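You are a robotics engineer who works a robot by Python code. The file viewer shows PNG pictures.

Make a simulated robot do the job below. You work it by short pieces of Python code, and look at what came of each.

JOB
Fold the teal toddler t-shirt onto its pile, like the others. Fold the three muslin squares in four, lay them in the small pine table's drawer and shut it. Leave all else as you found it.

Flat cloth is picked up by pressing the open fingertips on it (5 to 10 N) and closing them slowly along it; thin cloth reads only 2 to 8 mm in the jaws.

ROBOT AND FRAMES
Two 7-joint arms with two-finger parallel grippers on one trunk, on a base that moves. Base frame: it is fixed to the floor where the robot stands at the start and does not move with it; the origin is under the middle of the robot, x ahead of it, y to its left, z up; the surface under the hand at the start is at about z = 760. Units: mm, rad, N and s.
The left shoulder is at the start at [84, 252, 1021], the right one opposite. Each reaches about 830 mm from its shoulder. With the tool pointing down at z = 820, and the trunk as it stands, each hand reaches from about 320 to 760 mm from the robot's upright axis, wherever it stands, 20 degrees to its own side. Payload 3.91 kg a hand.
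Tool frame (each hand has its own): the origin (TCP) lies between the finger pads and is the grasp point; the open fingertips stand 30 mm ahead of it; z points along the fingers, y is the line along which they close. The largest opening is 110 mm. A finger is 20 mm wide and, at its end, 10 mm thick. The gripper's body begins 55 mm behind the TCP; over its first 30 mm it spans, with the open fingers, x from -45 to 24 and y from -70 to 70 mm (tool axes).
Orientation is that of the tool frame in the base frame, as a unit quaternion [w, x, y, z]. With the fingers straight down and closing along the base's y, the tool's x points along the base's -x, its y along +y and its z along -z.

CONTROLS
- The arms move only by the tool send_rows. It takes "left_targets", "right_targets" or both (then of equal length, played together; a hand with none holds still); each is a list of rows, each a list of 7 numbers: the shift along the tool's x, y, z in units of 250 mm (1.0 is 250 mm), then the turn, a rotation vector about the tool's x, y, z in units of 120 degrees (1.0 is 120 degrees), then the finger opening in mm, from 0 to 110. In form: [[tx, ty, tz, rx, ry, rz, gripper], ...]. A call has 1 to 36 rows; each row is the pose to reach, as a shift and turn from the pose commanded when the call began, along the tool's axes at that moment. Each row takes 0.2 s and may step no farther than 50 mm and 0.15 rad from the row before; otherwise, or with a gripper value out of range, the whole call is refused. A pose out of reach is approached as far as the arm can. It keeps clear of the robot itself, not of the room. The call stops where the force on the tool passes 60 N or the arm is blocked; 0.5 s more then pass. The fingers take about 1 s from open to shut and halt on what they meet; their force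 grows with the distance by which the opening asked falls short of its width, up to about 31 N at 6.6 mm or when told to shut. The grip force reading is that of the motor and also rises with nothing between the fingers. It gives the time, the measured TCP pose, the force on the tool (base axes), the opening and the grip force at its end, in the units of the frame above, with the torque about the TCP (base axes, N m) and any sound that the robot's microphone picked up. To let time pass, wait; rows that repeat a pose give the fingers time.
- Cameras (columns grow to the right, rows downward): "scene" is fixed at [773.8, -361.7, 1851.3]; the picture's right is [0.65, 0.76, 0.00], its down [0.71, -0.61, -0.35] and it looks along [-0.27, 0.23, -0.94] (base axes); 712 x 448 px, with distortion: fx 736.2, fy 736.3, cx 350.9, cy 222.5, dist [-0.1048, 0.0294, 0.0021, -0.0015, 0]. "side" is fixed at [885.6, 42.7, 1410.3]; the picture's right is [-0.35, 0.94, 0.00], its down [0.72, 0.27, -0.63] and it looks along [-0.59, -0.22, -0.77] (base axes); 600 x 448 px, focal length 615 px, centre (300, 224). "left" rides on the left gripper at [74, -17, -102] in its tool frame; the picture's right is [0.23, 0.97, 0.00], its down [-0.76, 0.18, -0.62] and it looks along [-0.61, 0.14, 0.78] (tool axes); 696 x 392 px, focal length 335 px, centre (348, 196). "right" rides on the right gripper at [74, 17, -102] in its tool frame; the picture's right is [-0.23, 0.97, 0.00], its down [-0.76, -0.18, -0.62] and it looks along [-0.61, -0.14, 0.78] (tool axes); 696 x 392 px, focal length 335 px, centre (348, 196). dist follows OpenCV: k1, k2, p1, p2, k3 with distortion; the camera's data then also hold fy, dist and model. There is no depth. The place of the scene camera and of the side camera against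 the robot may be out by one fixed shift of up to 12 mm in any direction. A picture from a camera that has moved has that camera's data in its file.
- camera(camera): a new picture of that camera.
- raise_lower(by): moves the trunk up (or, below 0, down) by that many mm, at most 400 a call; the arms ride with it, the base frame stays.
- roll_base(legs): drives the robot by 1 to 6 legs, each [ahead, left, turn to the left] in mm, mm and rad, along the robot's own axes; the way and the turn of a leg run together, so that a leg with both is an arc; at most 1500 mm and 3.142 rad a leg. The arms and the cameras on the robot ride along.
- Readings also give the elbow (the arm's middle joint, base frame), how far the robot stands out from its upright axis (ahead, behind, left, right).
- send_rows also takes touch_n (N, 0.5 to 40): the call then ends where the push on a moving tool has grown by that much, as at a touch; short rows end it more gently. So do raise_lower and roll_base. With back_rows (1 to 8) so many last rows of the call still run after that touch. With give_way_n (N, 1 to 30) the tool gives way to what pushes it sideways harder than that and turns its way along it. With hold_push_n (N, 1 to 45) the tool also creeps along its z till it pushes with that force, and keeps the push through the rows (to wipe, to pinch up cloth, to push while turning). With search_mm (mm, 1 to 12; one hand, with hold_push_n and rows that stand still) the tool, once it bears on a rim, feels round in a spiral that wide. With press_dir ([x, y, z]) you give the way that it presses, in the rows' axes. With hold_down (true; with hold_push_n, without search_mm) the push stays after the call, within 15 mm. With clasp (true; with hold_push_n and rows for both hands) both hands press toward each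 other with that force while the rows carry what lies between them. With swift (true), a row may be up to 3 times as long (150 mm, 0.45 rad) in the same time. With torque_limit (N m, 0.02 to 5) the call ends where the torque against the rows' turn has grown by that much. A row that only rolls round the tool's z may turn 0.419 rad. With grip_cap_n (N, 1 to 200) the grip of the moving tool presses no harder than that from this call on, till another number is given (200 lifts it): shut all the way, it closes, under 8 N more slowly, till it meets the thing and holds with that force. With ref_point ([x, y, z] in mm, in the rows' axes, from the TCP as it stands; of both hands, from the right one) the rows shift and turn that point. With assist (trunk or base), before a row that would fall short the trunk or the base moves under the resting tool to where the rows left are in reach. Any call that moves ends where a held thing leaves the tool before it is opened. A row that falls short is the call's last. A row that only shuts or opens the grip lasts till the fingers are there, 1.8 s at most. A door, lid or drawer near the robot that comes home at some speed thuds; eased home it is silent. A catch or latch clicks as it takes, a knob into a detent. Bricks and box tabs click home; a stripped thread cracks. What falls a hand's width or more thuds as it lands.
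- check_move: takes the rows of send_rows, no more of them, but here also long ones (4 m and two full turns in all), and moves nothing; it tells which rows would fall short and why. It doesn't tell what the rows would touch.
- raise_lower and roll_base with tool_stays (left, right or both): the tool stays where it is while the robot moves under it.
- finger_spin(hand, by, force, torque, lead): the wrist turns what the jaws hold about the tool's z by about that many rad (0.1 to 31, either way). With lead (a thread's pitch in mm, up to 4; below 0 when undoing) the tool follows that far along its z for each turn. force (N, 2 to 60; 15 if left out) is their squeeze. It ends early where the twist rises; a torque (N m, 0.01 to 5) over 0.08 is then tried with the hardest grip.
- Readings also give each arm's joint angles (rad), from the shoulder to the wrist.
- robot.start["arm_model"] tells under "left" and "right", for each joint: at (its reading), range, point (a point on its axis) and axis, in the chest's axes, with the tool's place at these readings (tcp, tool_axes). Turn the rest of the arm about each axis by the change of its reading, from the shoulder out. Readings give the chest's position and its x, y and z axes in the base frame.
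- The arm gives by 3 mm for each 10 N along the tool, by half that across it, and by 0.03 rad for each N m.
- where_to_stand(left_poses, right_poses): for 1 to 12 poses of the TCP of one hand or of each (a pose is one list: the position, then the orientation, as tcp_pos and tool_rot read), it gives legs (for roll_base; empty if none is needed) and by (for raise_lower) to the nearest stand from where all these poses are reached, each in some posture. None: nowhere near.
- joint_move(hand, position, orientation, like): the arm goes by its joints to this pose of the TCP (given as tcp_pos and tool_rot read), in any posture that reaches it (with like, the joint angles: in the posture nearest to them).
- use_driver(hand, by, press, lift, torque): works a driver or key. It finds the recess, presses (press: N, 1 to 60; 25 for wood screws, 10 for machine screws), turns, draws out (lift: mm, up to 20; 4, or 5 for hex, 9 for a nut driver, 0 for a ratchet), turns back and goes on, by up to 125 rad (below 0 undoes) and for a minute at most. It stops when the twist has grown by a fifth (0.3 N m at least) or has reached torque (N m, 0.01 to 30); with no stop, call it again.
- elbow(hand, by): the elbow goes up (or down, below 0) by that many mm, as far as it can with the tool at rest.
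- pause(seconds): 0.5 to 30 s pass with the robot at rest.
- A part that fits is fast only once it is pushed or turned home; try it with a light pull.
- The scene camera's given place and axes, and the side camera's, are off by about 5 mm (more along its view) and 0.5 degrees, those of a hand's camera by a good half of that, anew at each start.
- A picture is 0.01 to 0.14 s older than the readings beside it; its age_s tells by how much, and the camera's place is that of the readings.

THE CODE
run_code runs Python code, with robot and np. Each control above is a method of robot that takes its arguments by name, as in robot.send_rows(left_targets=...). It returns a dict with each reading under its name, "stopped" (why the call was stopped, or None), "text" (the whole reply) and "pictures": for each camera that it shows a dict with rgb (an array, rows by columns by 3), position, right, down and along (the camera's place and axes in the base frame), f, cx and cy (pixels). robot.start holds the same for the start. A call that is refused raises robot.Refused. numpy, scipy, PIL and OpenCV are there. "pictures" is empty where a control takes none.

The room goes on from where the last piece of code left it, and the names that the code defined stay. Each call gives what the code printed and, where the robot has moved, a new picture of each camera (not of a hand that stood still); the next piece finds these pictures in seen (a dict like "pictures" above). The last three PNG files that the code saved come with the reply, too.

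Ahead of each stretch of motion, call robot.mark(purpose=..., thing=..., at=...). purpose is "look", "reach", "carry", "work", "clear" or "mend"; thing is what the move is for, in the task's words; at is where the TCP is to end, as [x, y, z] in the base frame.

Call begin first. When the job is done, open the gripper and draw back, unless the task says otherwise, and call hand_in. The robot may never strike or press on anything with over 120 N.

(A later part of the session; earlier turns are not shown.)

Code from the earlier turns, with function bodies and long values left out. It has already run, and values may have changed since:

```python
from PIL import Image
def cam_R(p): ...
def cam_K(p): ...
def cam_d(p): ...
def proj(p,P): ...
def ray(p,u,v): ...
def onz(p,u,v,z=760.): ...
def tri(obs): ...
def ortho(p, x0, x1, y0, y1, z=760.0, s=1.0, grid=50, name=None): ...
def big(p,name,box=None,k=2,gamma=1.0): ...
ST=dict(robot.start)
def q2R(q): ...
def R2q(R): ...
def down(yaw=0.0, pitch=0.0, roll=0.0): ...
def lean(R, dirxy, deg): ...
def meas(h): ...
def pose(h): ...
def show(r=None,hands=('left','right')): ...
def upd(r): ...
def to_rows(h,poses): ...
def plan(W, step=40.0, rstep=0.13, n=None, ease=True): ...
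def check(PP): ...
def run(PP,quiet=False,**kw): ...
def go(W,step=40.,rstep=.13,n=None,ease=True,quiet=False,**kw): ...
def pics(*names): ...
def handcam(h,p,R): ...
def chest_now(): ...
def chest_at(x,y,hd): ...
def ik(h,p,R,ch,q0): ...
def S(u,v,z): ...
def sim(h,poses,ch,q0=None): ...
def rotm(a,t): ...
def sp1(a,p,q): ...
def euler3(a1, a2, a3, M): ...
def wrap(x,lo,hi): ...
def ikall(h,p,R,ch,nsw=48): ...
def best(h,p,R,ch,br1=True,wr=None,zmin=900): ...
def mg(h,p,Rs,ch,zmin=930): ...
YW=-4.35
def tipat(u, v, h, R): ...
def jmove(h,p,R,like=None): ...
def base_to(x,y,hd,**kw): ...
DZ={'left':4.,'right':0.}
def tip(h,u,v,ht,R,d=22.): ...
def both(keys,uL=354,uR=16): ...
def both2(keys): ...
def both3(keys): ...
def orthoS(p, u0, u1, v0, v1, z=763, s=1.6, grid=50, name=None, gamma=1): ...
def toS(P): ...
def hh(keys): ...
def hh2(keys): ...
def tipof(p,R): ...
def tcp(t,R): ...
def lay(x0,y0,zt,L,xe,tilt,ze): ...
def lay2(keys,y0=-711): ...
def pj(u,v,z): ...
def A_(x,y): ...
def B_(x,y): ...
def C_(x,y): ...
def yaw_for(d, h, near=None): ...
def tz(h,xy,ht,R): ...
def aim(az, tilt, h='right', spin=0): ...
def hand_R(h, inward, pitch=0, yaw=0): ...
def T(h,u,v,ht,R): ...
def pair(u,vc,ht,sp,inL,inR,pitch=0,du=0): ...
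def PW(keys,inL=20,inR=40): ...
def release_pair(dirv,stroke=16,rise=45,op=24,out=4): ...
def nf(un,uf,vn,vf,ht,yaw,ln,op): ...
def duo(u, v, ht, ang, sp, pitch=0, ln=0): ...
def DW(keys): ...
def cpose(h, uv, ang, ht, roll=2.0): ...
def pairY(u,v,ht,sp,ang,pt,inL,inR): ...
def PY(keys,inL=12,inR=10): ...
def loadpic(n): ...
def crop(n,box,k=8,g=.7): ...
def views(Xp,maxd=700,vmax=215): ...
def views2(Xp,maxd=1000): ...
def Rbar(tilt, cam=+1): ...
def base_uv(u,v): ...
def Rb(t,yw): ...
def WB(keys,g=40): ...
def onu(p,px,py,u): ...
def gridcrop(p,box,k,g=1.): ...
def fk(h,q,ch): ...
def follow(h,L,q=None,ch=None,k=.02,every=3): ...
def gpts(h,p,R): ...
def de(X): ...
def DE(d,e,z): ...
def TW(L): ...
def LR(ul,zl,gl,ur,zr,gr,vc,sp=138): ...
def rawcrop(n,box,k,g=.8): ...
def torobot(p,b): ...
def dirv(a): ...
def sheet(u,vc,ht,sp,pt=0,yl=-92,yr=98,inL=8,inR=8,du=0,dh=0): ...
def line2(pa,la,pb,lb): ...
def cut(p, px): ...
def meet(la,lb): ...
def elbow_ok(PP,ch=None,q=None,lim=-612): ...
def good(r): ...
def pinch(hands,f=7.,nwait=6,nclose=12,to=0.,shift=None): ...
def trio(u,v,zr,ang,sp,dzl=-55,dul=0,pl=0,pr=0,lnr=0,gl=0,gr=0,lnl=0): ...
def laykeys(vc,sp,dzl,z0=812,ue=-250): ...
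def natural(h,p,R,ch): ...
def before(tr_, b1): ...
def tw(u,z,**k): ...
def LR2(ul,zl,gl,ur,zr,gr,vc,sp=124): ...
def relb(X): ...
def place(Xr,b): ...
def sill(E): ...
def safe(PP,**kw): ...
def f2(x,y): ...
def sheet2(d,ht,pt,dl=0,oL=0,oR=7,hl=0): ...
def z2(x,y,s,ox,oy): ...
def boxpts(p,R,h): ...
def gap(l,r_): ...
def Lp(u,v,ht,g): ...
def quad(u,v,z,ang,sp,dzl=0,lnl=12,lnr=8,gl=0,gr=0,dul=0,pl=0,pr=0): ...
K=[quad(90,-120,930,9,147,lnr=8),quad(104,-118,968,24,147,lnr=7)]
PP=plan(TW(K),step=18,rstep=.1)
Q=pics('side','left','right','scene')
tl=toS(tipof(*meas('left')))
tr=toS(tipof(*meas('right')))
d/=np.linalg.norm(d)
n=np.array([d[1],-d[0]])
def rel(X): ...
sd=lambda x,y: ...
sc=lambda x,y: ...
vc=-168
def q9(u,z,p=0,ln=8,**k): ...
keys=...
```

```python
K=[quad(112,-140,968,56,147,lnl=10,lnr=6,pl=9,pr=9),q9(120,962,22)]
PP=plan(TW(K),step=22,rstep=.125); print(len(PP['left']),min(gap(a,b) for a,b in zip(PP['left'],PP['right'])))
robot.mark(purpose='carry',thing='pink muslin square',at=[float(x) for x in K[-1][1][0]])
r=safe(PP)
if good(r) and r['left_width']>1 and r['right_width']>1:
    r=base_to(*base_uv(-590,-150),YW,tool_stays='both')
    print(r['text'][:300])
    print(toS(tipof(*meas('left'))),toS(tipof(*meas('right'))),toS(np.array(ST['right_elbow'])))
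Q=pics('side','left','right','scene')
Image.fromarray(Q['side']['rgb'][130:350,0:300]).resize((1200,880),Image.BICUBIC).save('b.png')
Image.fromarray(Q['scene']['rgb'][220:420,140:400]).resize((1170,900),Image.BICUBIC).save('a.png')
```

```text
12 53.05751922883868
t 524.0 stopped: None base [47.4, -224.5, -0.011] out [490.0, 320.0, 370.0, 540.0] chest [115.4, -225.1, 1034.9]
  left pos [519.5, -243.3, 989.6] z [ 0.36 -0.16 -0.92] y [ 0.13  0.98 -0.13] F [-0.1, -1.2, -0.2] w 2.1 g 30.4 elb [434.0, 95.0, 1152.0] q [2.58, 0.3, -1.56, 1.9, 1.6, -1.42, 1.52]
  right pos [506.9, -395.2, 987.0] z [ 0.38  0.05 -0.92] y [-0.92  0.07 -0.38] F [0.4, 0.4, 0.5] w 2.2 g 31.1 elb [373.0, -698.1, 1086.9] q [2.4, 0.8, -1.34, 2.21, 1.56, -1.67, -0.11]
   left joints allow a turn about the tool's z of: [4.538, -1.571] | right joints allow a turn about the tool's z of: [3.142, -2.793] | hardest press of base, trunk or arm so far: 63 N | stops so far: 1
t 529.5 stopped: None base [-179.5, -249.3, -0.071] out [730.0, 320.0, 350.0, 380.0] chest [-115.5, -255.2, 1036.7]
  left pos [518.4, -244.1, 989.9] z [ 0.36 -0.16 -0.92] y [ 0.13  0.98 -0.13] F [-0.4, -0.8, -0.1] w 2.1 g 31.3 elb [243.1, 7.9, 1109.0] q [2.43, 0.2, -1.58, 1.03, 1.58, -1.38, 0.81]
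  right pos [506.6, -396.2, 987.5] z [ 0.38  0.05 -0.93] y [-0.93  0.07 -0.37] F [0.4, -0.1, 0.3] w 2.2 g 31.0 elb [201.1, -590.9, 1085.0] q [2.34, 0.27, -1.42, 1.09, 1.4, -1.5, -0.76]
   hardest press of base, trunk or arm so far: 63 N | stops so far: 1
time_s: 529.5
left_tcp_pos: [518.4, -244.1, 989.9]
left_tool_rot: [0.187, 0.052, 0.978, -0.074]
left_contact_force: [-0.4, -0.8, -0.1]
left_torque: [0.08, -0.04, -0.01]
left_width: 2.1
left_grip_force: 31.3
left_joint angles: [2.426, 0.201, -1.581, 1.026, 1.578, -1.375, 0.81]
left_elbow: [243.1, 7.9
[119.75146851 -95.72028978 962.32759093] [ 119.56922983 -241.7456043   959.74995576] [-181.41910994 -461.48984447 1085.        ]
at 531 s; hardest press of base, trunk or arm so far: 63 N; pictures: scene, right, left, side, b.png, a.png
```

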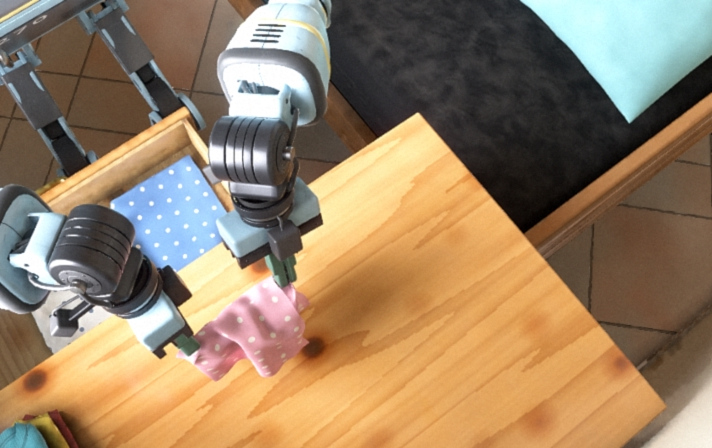

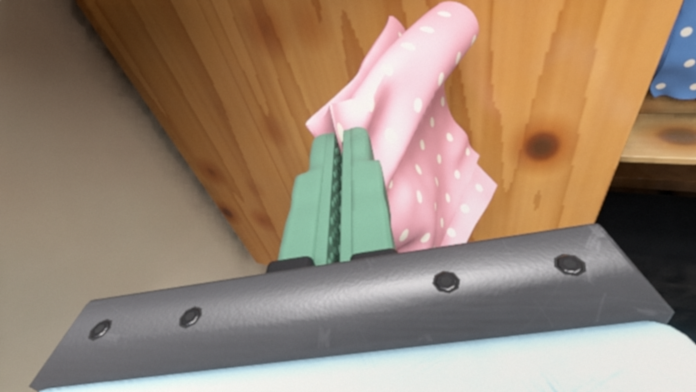

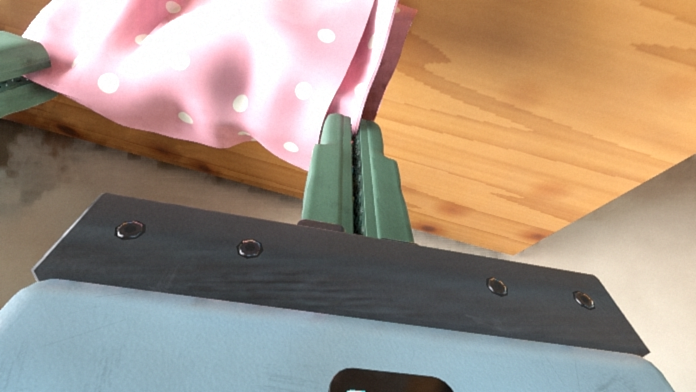

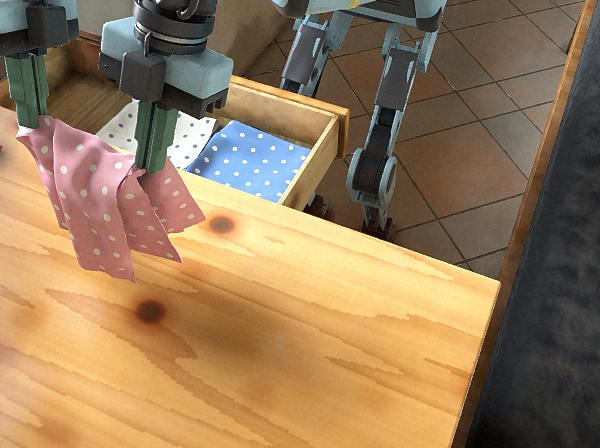

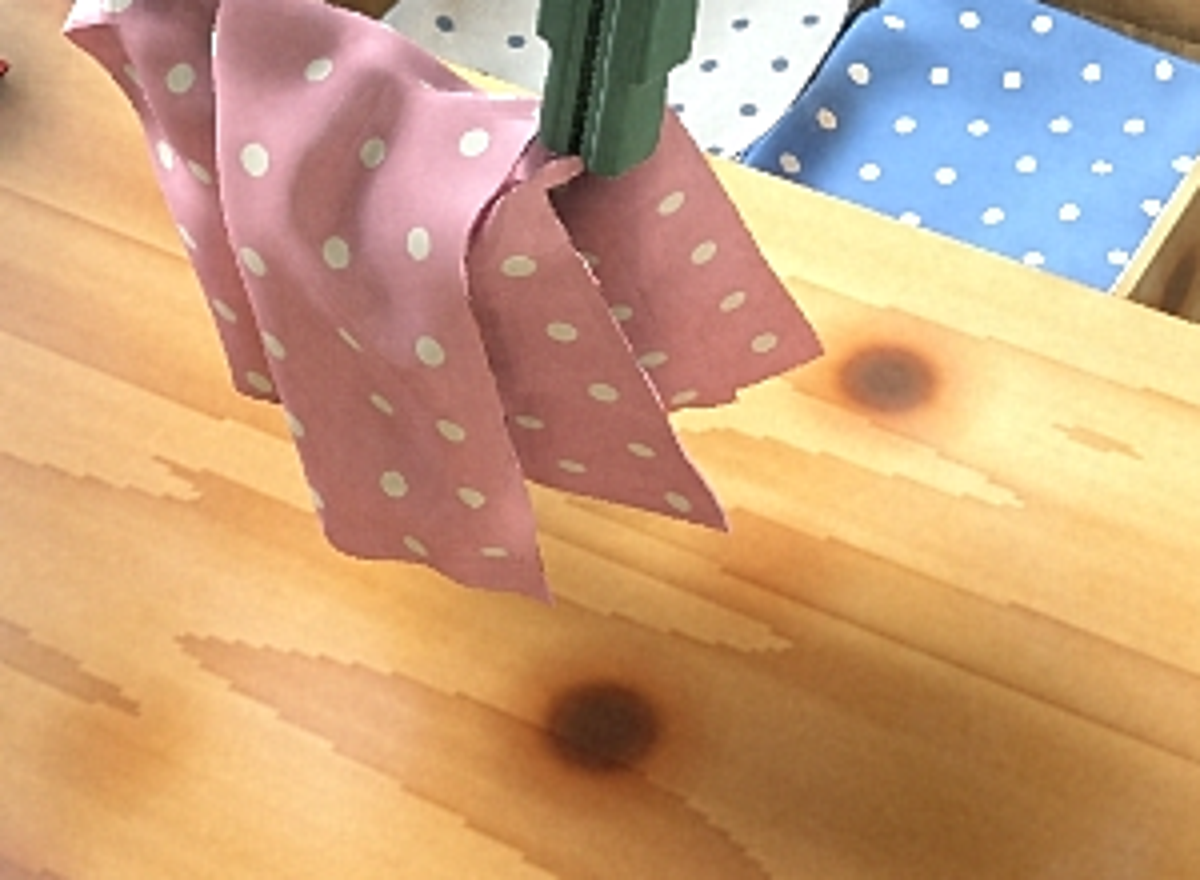

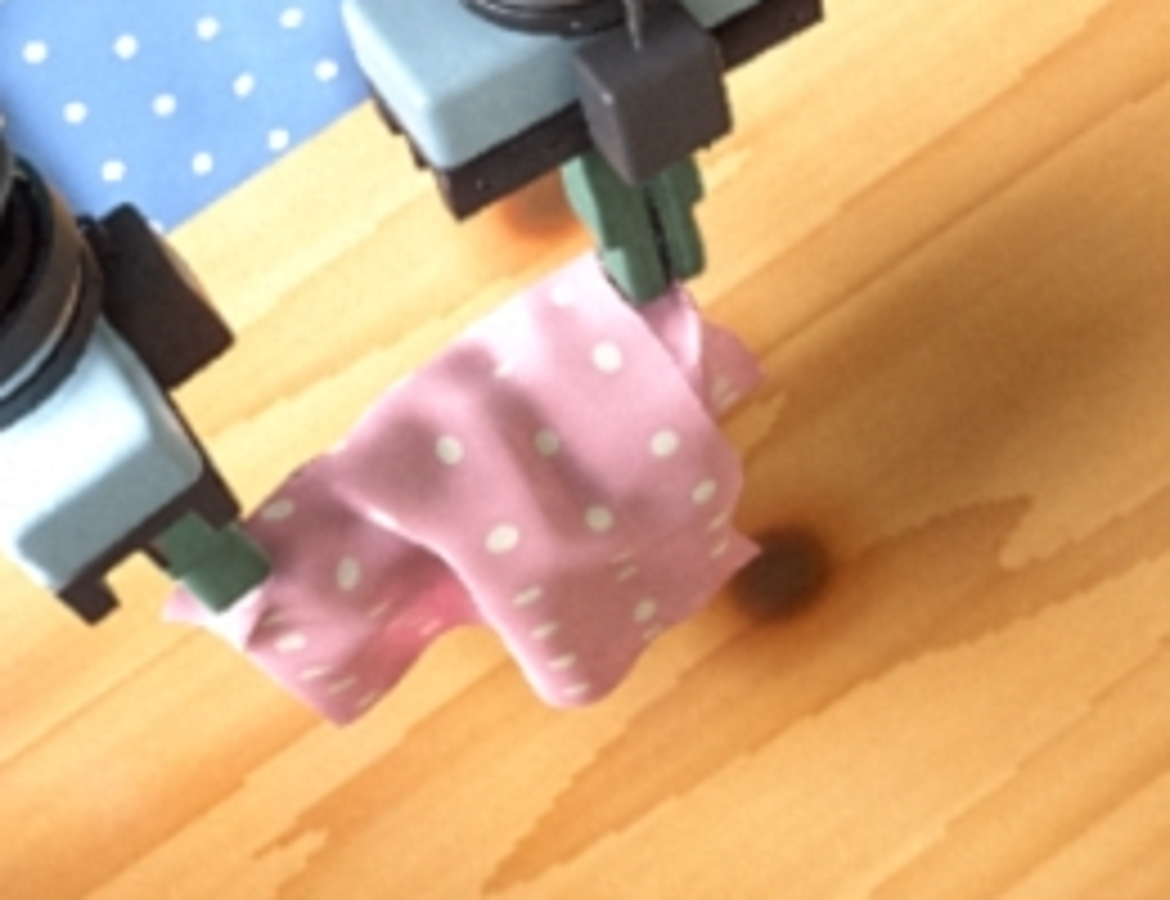

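```python
K=[q9(114,932,22),q9(58,914,20),q9(6,868,18),q9(-45,814,16),q9(-78,786,15)]
PP=plan(TW(K),step=18); print(len(PP['left']))
robot.mark(purpose='carry',thing='pink muslin square',at=[float(x) for x in K[-1][1][0]])
r=safe(PP)
Q=pics('side','left','right','scene')
Image.fromarray(Q['side']['rgb'][110:310,40:300]).resize((1170,900),Image.BICUBIC).save('b.png')
a=orthoS(Q['scene'],-110,130,-290,-30,z=768,s=4,grid=20,name='a.png')
```

```text
18
t 534.8 stopped: None base [-179.5, -249.3, -0.071] out [550.0, 320.0, 440.0, 470.0] chest [-115.4, -255.4, 1035.7]
  left pos [325.0, -228.3, 818.6] z [ 0.25 -0.16 -0.96] y [ 0.12  0.98 -0.13] F [-0.4, -1.0, 0.2] w 2.1 g 31.3 elb [235.0, 104.1, 1046.2] q [2.26, 0.49, -1.74, 1.96, 1.34, -1.25, 1.48]
  right pos [313.5, -381.1, 814.6] z [ 0.26  0.07 -0.96] y [-0.96  0.07 -0.26] F [0.7, 0.5, 0.4] w 2.1 g 30.6 elb [163.9, -685.9, 994.0] q [2.06, 0.58, -1.53, 1.99, 1.23, -1.47, -0.16]
   left joints allow a turn about the tool's z of: [4.538, -1.571] | right joints allow a turn about the tool's z of: [3.491, -2.967] | hardest press of base, trunk or arm so far: 63 N | stops so far: 1
at 535 s; hardest press of base, trunk or arm so far: 63 N; pictures: scene, right, left, side, b.png, a.png
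```

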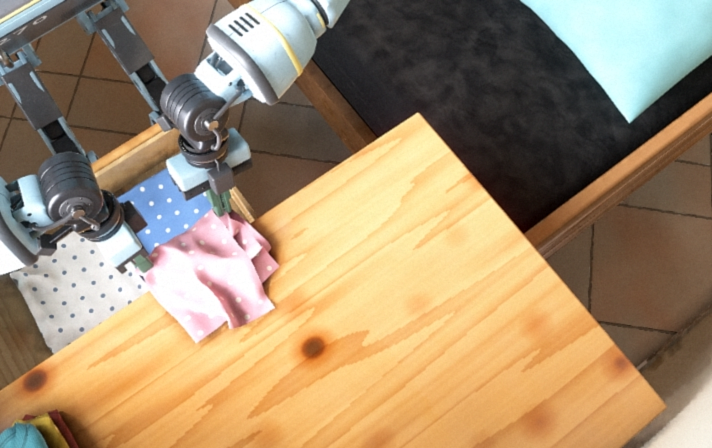

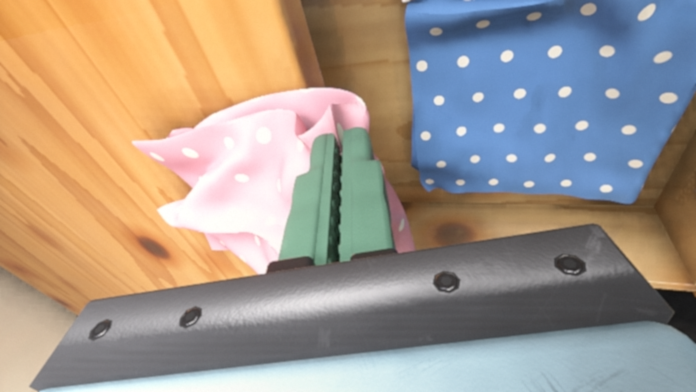

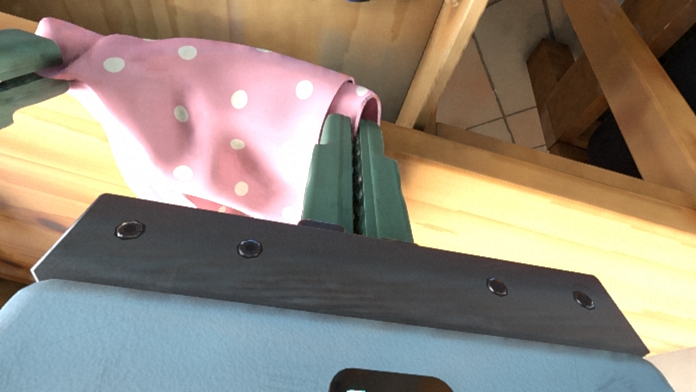

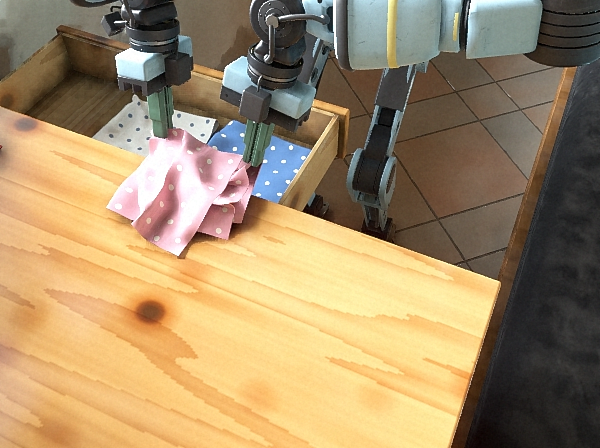

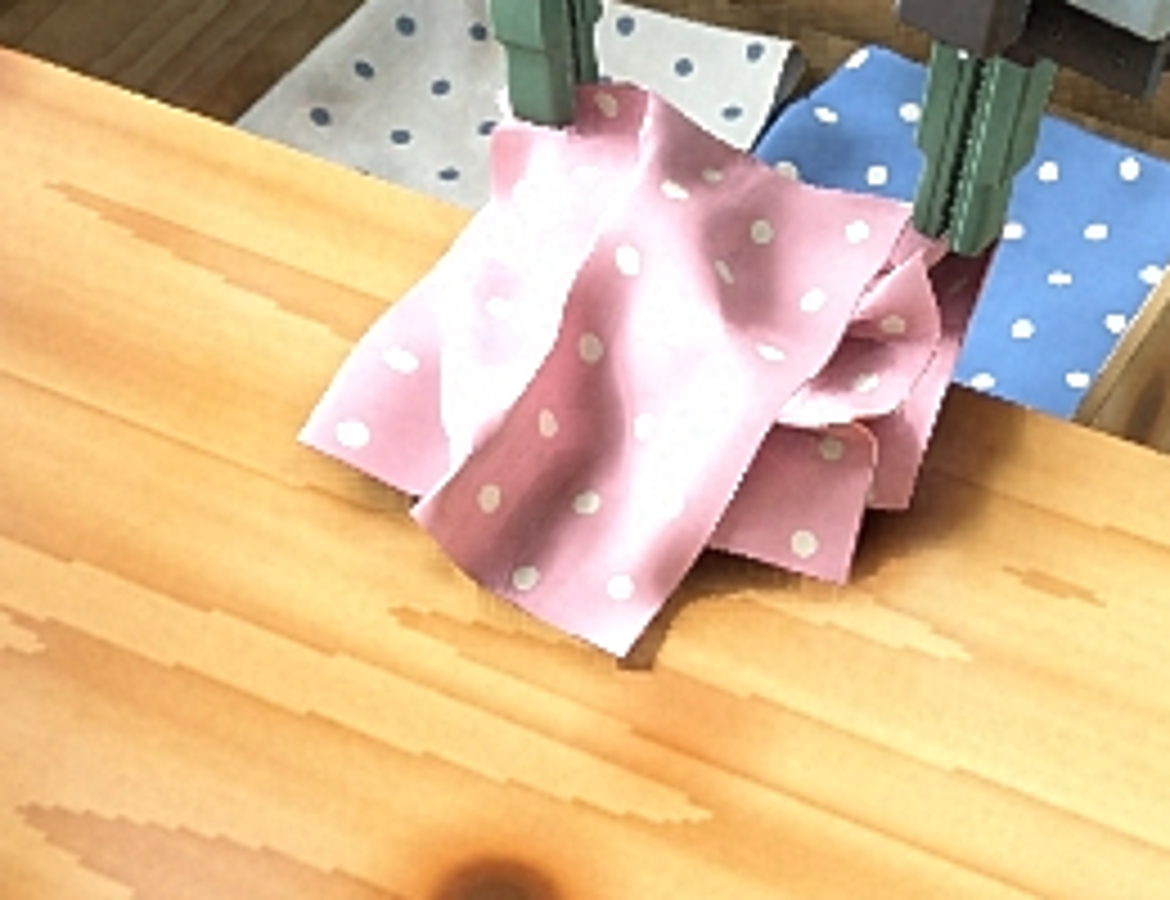

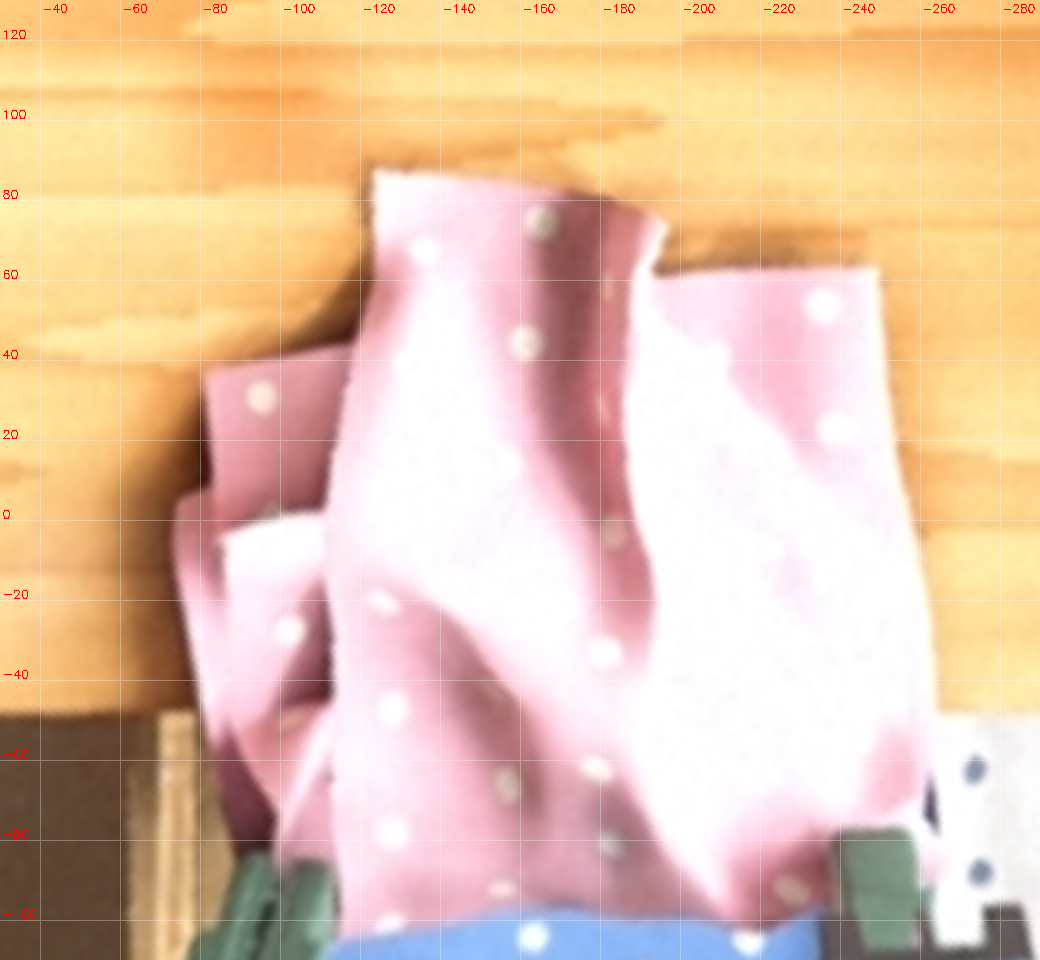

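```python
def q9(u,z,p=0,ln=8,sp=147,lr=5,v=None,pl=None,**k): return quad(u,vc if v is None else v,z,90,sp,lnl=ln,lnr=lr,pl=p if pl is None else pl,pr=p,**k)
K=[q9(-92,840,12,ln=14),q9(-118,900,6,ln=22,sp=150),q9(-130,912,4,ln=26,sp=156)]
PP=plan(TW(K),step=16); print(len(PP['left']))
robot.mark(purpose='mend',thing='pink muslin square',at=[float(x) for x in K[-1][1][0]])
r=safe(PP)
Q=pics('side','left','right','scene')
Image.fromarray(Q['side']['rgb'][30:230,80:340]).resize((1170,900),Image.BICUBIC).save('b.png')
Image.fromarray(Q['scene']['rgb'][140:310,60:280]).resize((1100,850),Image.BICUBIC).save('a.png')
```

```text
10
t 537.3 stopped: None base [-179.5, -249.3, -0.071] out [510.0, 320.0, 510.0, 470.0] chest [-115.7, -255.2, 1036.7]
  left pos [279.2, -211.6, 943.5] z [ 0.03 -0.44 -0.9 ] y [ 0.09  0.89 -0.44] F [-0.6, -3.1, -0.1] w 2.0 g 31.3 elb [201.2, 169.0, 1069.0] q [2.32, 0.71, -1.46, 2.05, 1.8, -1.24, 1.33]
  right pos [266.3, -381.5, 942.1] z [ 0.08  0.08 -0.99] y [-0.99  0.08 -0.07] F [0.7, 2.2, 0.4] w 2.1 g 30.7 elb [164.1, -684.8, 1060.9] q [2.27, 0.57, -1.35, 1.99, 1.7, -1.69, -0.13]
   left joints allow a turn about the tool's z of: [4.363, -1.745] | right joints allow a turn about the tool's z of: [3.142, -2.793] | hardest press of base, trunk or arm so far: 63 N | stops so far: 1
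at 539 s; hardest press of base, trunk or arm so far: 63 N; pictures: scene, right, left, side, b.png, a.png
```

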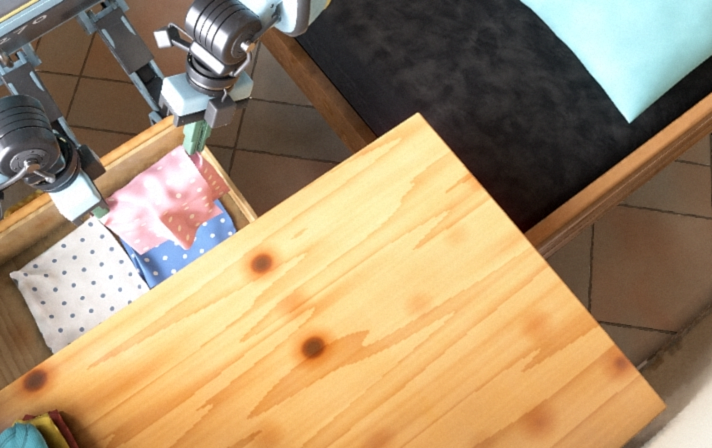

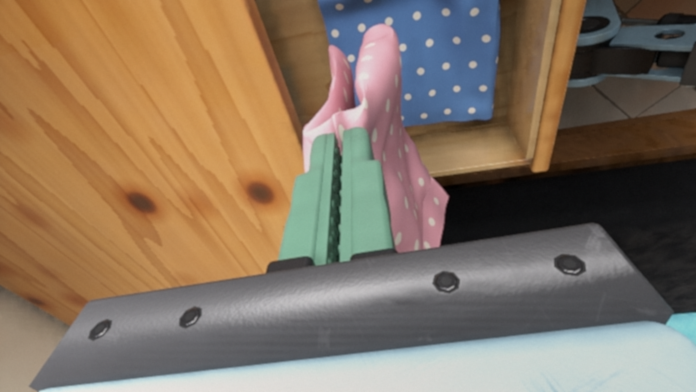

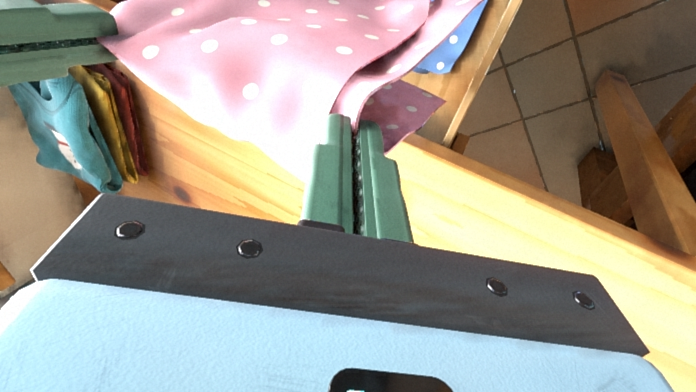

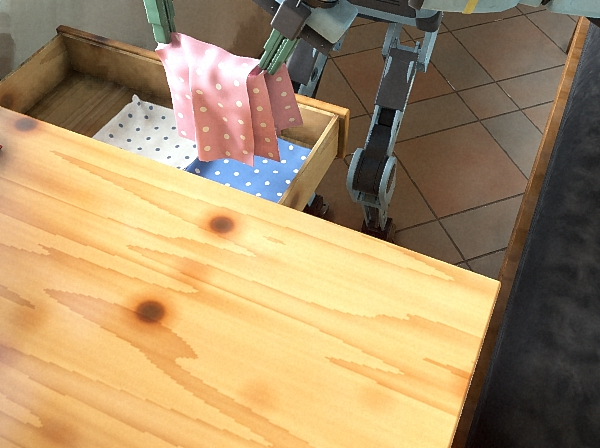

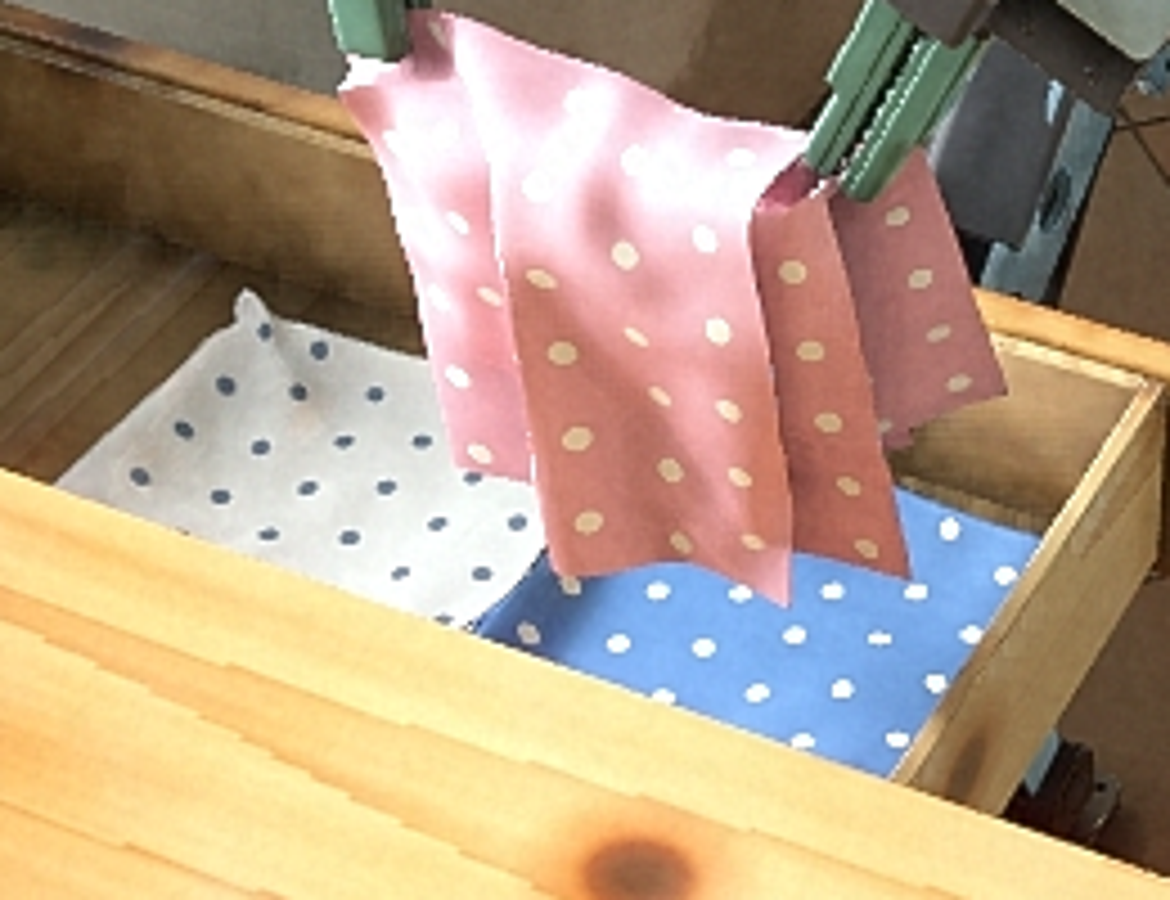

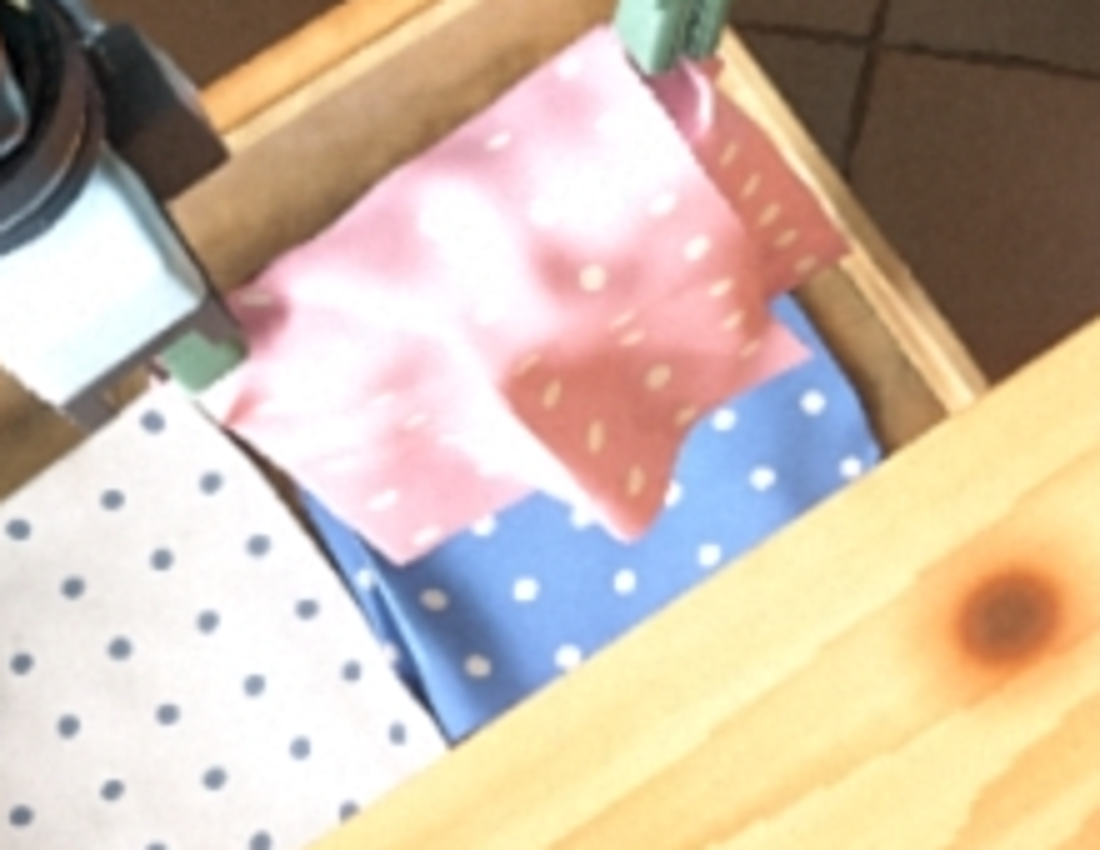

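```python
tl=toS(tipof(*meas('left'))); tr=toS(tipof(*meas('right'))); print(tl,tr)
sd=lambda x,y:(Q['side'],*z2(x,y,4.5,80,30)); sc=lambda x,y:(Q['scene'],*z2(x,y,5,60,140))
for nm,o in [('far outer open',[sd(788,603),sc(808,352)]),('far inner open',[sd(910,578),sc(848,255)]),('far inner open L',[sd(910,578),(Q['left'],445,101)]),('near open',[sd(1006,393),(Q['right'],447,197)]),('near open L',[sd(1006,393),(Q['left'],484,1)]),('far fold',[sd(457,465),sc(402,565)]),('far fold R',[sd(457,465),(Q['right'],331,46)]),('flute',[sd(556,573),sc(632,541)])]:
    X,e=tri(o); print(nm,toS(X).round(),e)
print('near fold at z 745',toS(onz(Q['right'],380,27,745)).round(),toS(onz(Q['right'],398,45,745)).round())
Image.fromarray(Q['right']['rgb'][0:260,260:500]).resize((960,1040),Image.BICUBIC).save('a.png')
Image.fromarray(Q['left']['rgb'][0:200,80:520]).resize((1320,600),Image.BICUBIC).save('b.png')
```

```text
[-130.43357277  -90.56114054  916.62695107] [-130.23012409 -245.08284213  912.28965507]
far outer open [ -91. -103.  777.] [array([-1.1,  0.8]), array([ 0. , -1.2])]
far inner open [-114.  -73.  779.] [array([-2.8,  1.9]), array([ 0.1, -3.1])]
far inner open L [-112.  -69.  786.] [array([-0.6, -0.1]), array([1.3, 0.1])]
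near open [-192.  -75.  792.] [array([-2.8,  2.9]), array([5. , 3.5])]
near open L [-183.  -68.  808.] [array([-1.1, -0.1]), array([ 3.1, -0.2])]
far fold [-113. -244.  764.] [array([-1.4,  1.1]), array([-0.1, -1.7])]
far fold R [-110. -240.  770.] [array([-1. ,  0.4]), array([1.8, 1.2])]
flute [ -73. -180.  774.] [array([-1.8,  1.3]), array([-0.1, -2.1])]
near fold at z 745 [-147. -238.  745.] [-159. -221.  745.]
at 539 s; hardest press of base, trunk or arm so far: 63 N; pictures: a.png, b.png
```

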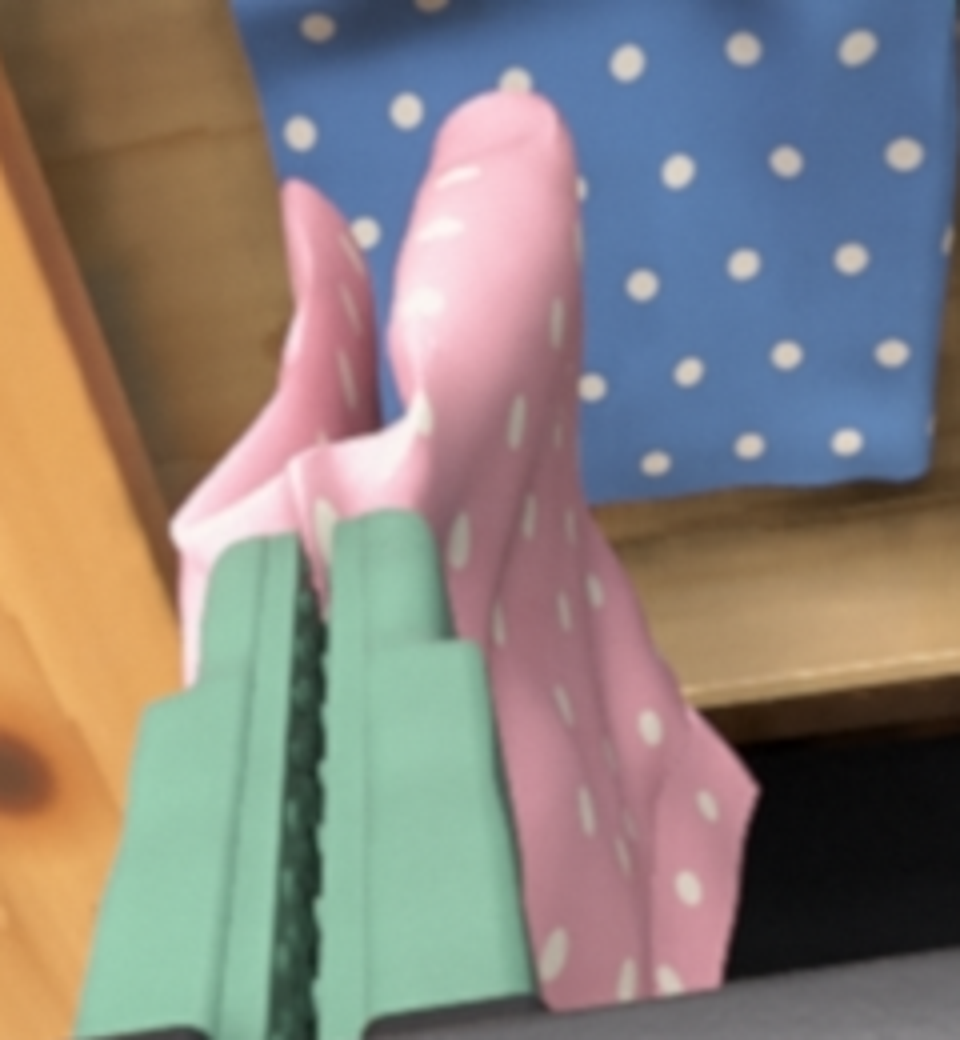

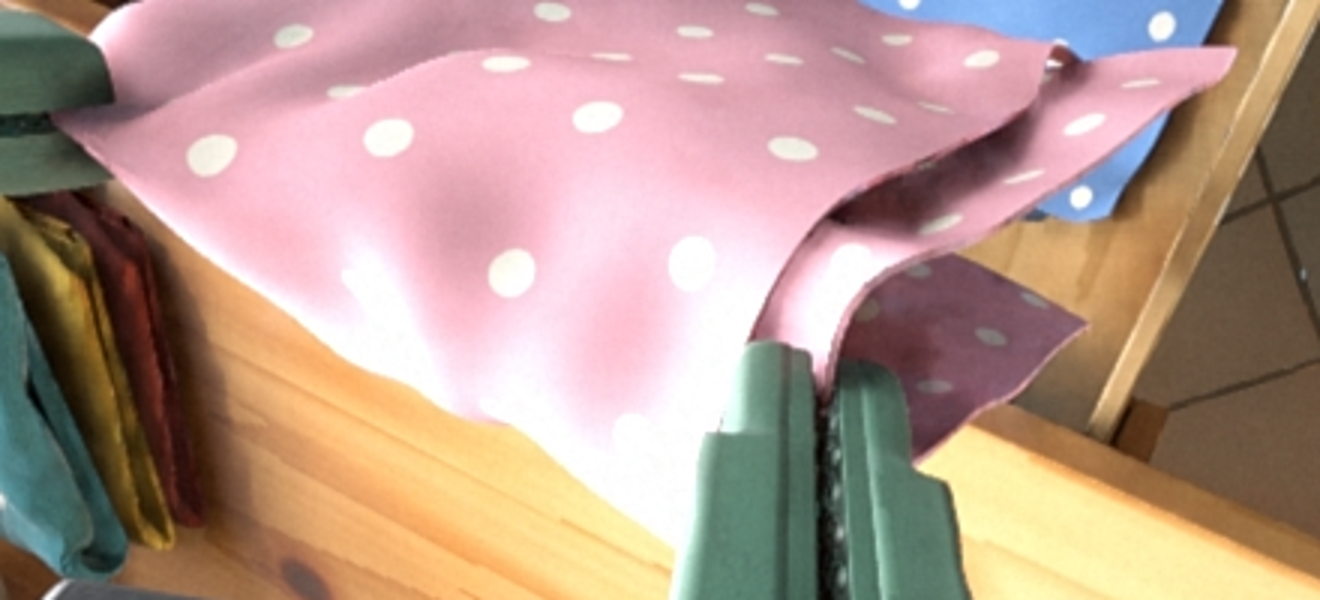

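```python
vc=-190
def qc(u,z,p,ln,dul=0,pl=None,**k): return q9(u,z,p,ln=ln,sp=155,lr=3,pl=pl,dul=dul,**k)
KC=[qc(-372,893,0,24),qc(-378,850,0,22),qc(-338,812,2,20),qc(-282,786,5,18,3),qc(-226,752,9,15,8),qc(-172,714,13,11,13),qc(-130,684,16,8,17,pl=18),qc(-108,670,18,6,18,pl=20)]
ch=chest_at(*base_uv(-770,-160),YW)
def obst(p,R,h):
    X=np.array([toS(x) for x in boxpts(p,R,h)]); X[:,2]-=DZ[h]
    def db(lo,hi): return np.linalg.norm(np.maximum(0,np.maximum(np.array(lo)-X,X-np.array(hi))),axis=1).min()
    return dict(slab=round(db([-48,-732,735],[400,260,760])),front=round(db([-308,-635,630],[-282,-40,730])),wall=round(db([-290,-60,630],[-30,-47,722])))
for k in KC: print(' L',natural('left',k[0][0],k[0][1],ch),obst(*k[0][:2],'left'),' R',natural('right',k[1][0],k[1][1],ch),obst(*k[1][:2],'right'),round(gap(*k)))
print(toS(tipof(*KC[-1][0][:2])),toS(tipof(*KC[-1][1][:2])))
```

```text
L (0.31, 0.7, [-424, 281, 1096]) {'slab': 333, 'front': 161, 'wall': 178}  R (0.36, 0.63, [-411, -585, 1094]) {'slab': 327, 'front': 167, 'wall': 266} 86
 L (0.28, 0.68, [-412, 276, 1044]) {'slab': 319, 'front': 125, 'wall': 144}  R (0.31, 0.63, [-406, -586, 1061]) {'slab': 313, 'front': 128, 'wall': 242} 83
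 L (0.4, 0.64, [-404, 266, 1025]) {'slab': 270, 'front': 76, 'wall': 94}  R (0.41, 0.62, [-402, -582, 1028]) {'slab': 262, 'front': 82, 'wall': 217} 79
 L (0.59, 0.58, [-395, 248, 1008]) {'slab': 211, 'front': 47, 'wall': 62}  R (0.5, 0.58, [-397, -572, 1006]) {'slab': 207, 'front': 53, 'wall': 206} 76
 L (0.79, 0.5, [-384, 222, 987]) {'slab': 149, 'front': 55, 'wall': 36}  R (0.56, 0.53, [-392, -558, 979]) {'slab': 149, 'front': 36, 'wall': 197} 70
 L (0.78, 0.38, [-375, 187, 963]) {'slab': 89, 'front': 87, 'wall': 24}  R (0.73, 0.47, [-384, -537, 976]) {'slab': 91, 'front': 55, 'wall': 178} 63
 L (0.69, 0.29, [-372, 156, 943]) {'slab': 46, 'front': 57, 'wall': 22}  R (0.8, 0.4, [-380, -516, 952]) {'slab': 45, 'front': 63, 'wall': 169} 57
 L (0.62, 0.22, [-371, 134, 933]) {'slab': 26, 'front': 59, 'wall': 14}  R (0.76, 0.36, [-379, -503, 941]) {'slab': 22, 'front': 77, 'wall': 167} 54
[ -90.  -112.5  674. ] [-108.  -267.5  670. ]
at 539 s; hardest press of base, trunk or arm so far: 63 N; pictures: none, as the robot has not moved
```

```python
robot.mark(purpose='carry',thing='pink muslin square',at=[float(x) for x in KC[-1][1][0]])
r=base_to(*base_uv(-770,-160),YW)
print(toS(tipof(*meas('left'))),toS(tipof(*meas('right'))))
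if good(r):
    r=safe(plan(TW([qc(-362,902,0,24),qc(-378,868,0,22),qc(-366,835,0,21),qc(-335,810,2,20),qc(-282,786,5,18,3)]),step=16))
Q=pics('side','left','right','scene')
Image.fromarray(Q['side']['rgb'][0:200,110:370]).resize((1170,900),Image.BICUBIC).save('b.png')
Image.fromarray(Q['scene']['rgb'][70:240,20:240]).resize((1100,850),Image.BICUBIC).save('a.png')
```

```text
t 542.0 stopped: None base [-365.4, -245.3, -0.08] out [510.0, 320.0, 510.0, 480.0] chest [-297.4, -251.8, 1036.8]
  left pos [98.0, -209.5, 943.1] z [ 0.03 -0.44 -0.9 ] y [ 0.1   0.89 -0.44] F [-0.5, -3.3, -0.2] w 2.0 g 31.2 elb [21.0, 171.0, 1069.0] q [2.32, 0.71, -1.46, 2.04, 1.8, -1.24, 1.33]
  right pos [84.7, -379.8, 941.1] z [ 0.07  0.08 -0.99] y [-0.99  0.08 -0.07] F [0.9, 2.3, 0.3] w 2.1 g 30.9 elb [-20.2, -681.9, 1061.1] q [2.27, 0.57, -1.36, 1.99, 1.7, -1.68, -0.13]
   hardest press of base, trunk or arm so far: 63 N | stops so far: 1
[-311.29901297 -102.16133235  916.2006492 ] [-311.46922525 -257.21157497  911.2829753 ]
t 546.3 stopped: None base [-365.7, -245.3, -0.08] out [540.0, 320.0, 470.0, 470.0] chest [-298.0, -251.8, 1037.9]
  left pos [128.1, -226.7, 817.5] z [ 0.05 -0.32 -0.95] y [ 0.1   0.95 -0.31] F [-0.7, -2.3, -0.1] w 2.0 g 31.4 elb [44.0, 132.0, 1022.8] q [2.16, 0.58, -1.65, 1.93, 1.53, -1.17, 1.34]
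  right pos [112.6, -390.9, 815.5] z [ 0.09  0.04 -0.99] y [-0.99  0.08 -0.09] F [0.7, 1.6, 0.3] w 2.1 g 30.4 elb [-22.0, -685.0, 996.9] q [2.06, 0.58, -1.51, 1.94, 1.42, -1.53, -0.22]
   left joints allow a turn about the tool's z of: [4.189, -1.571] | right joints allow a turn about the tool's z of: [3.316, -2.793] | hardest press of base, trunk or arm so far: 63 N | stops so far: 1
at 547 s; hardest press of base, trunk or arm so far: 63 N; pictures: scene, right, left, side, b.png, a.png
```

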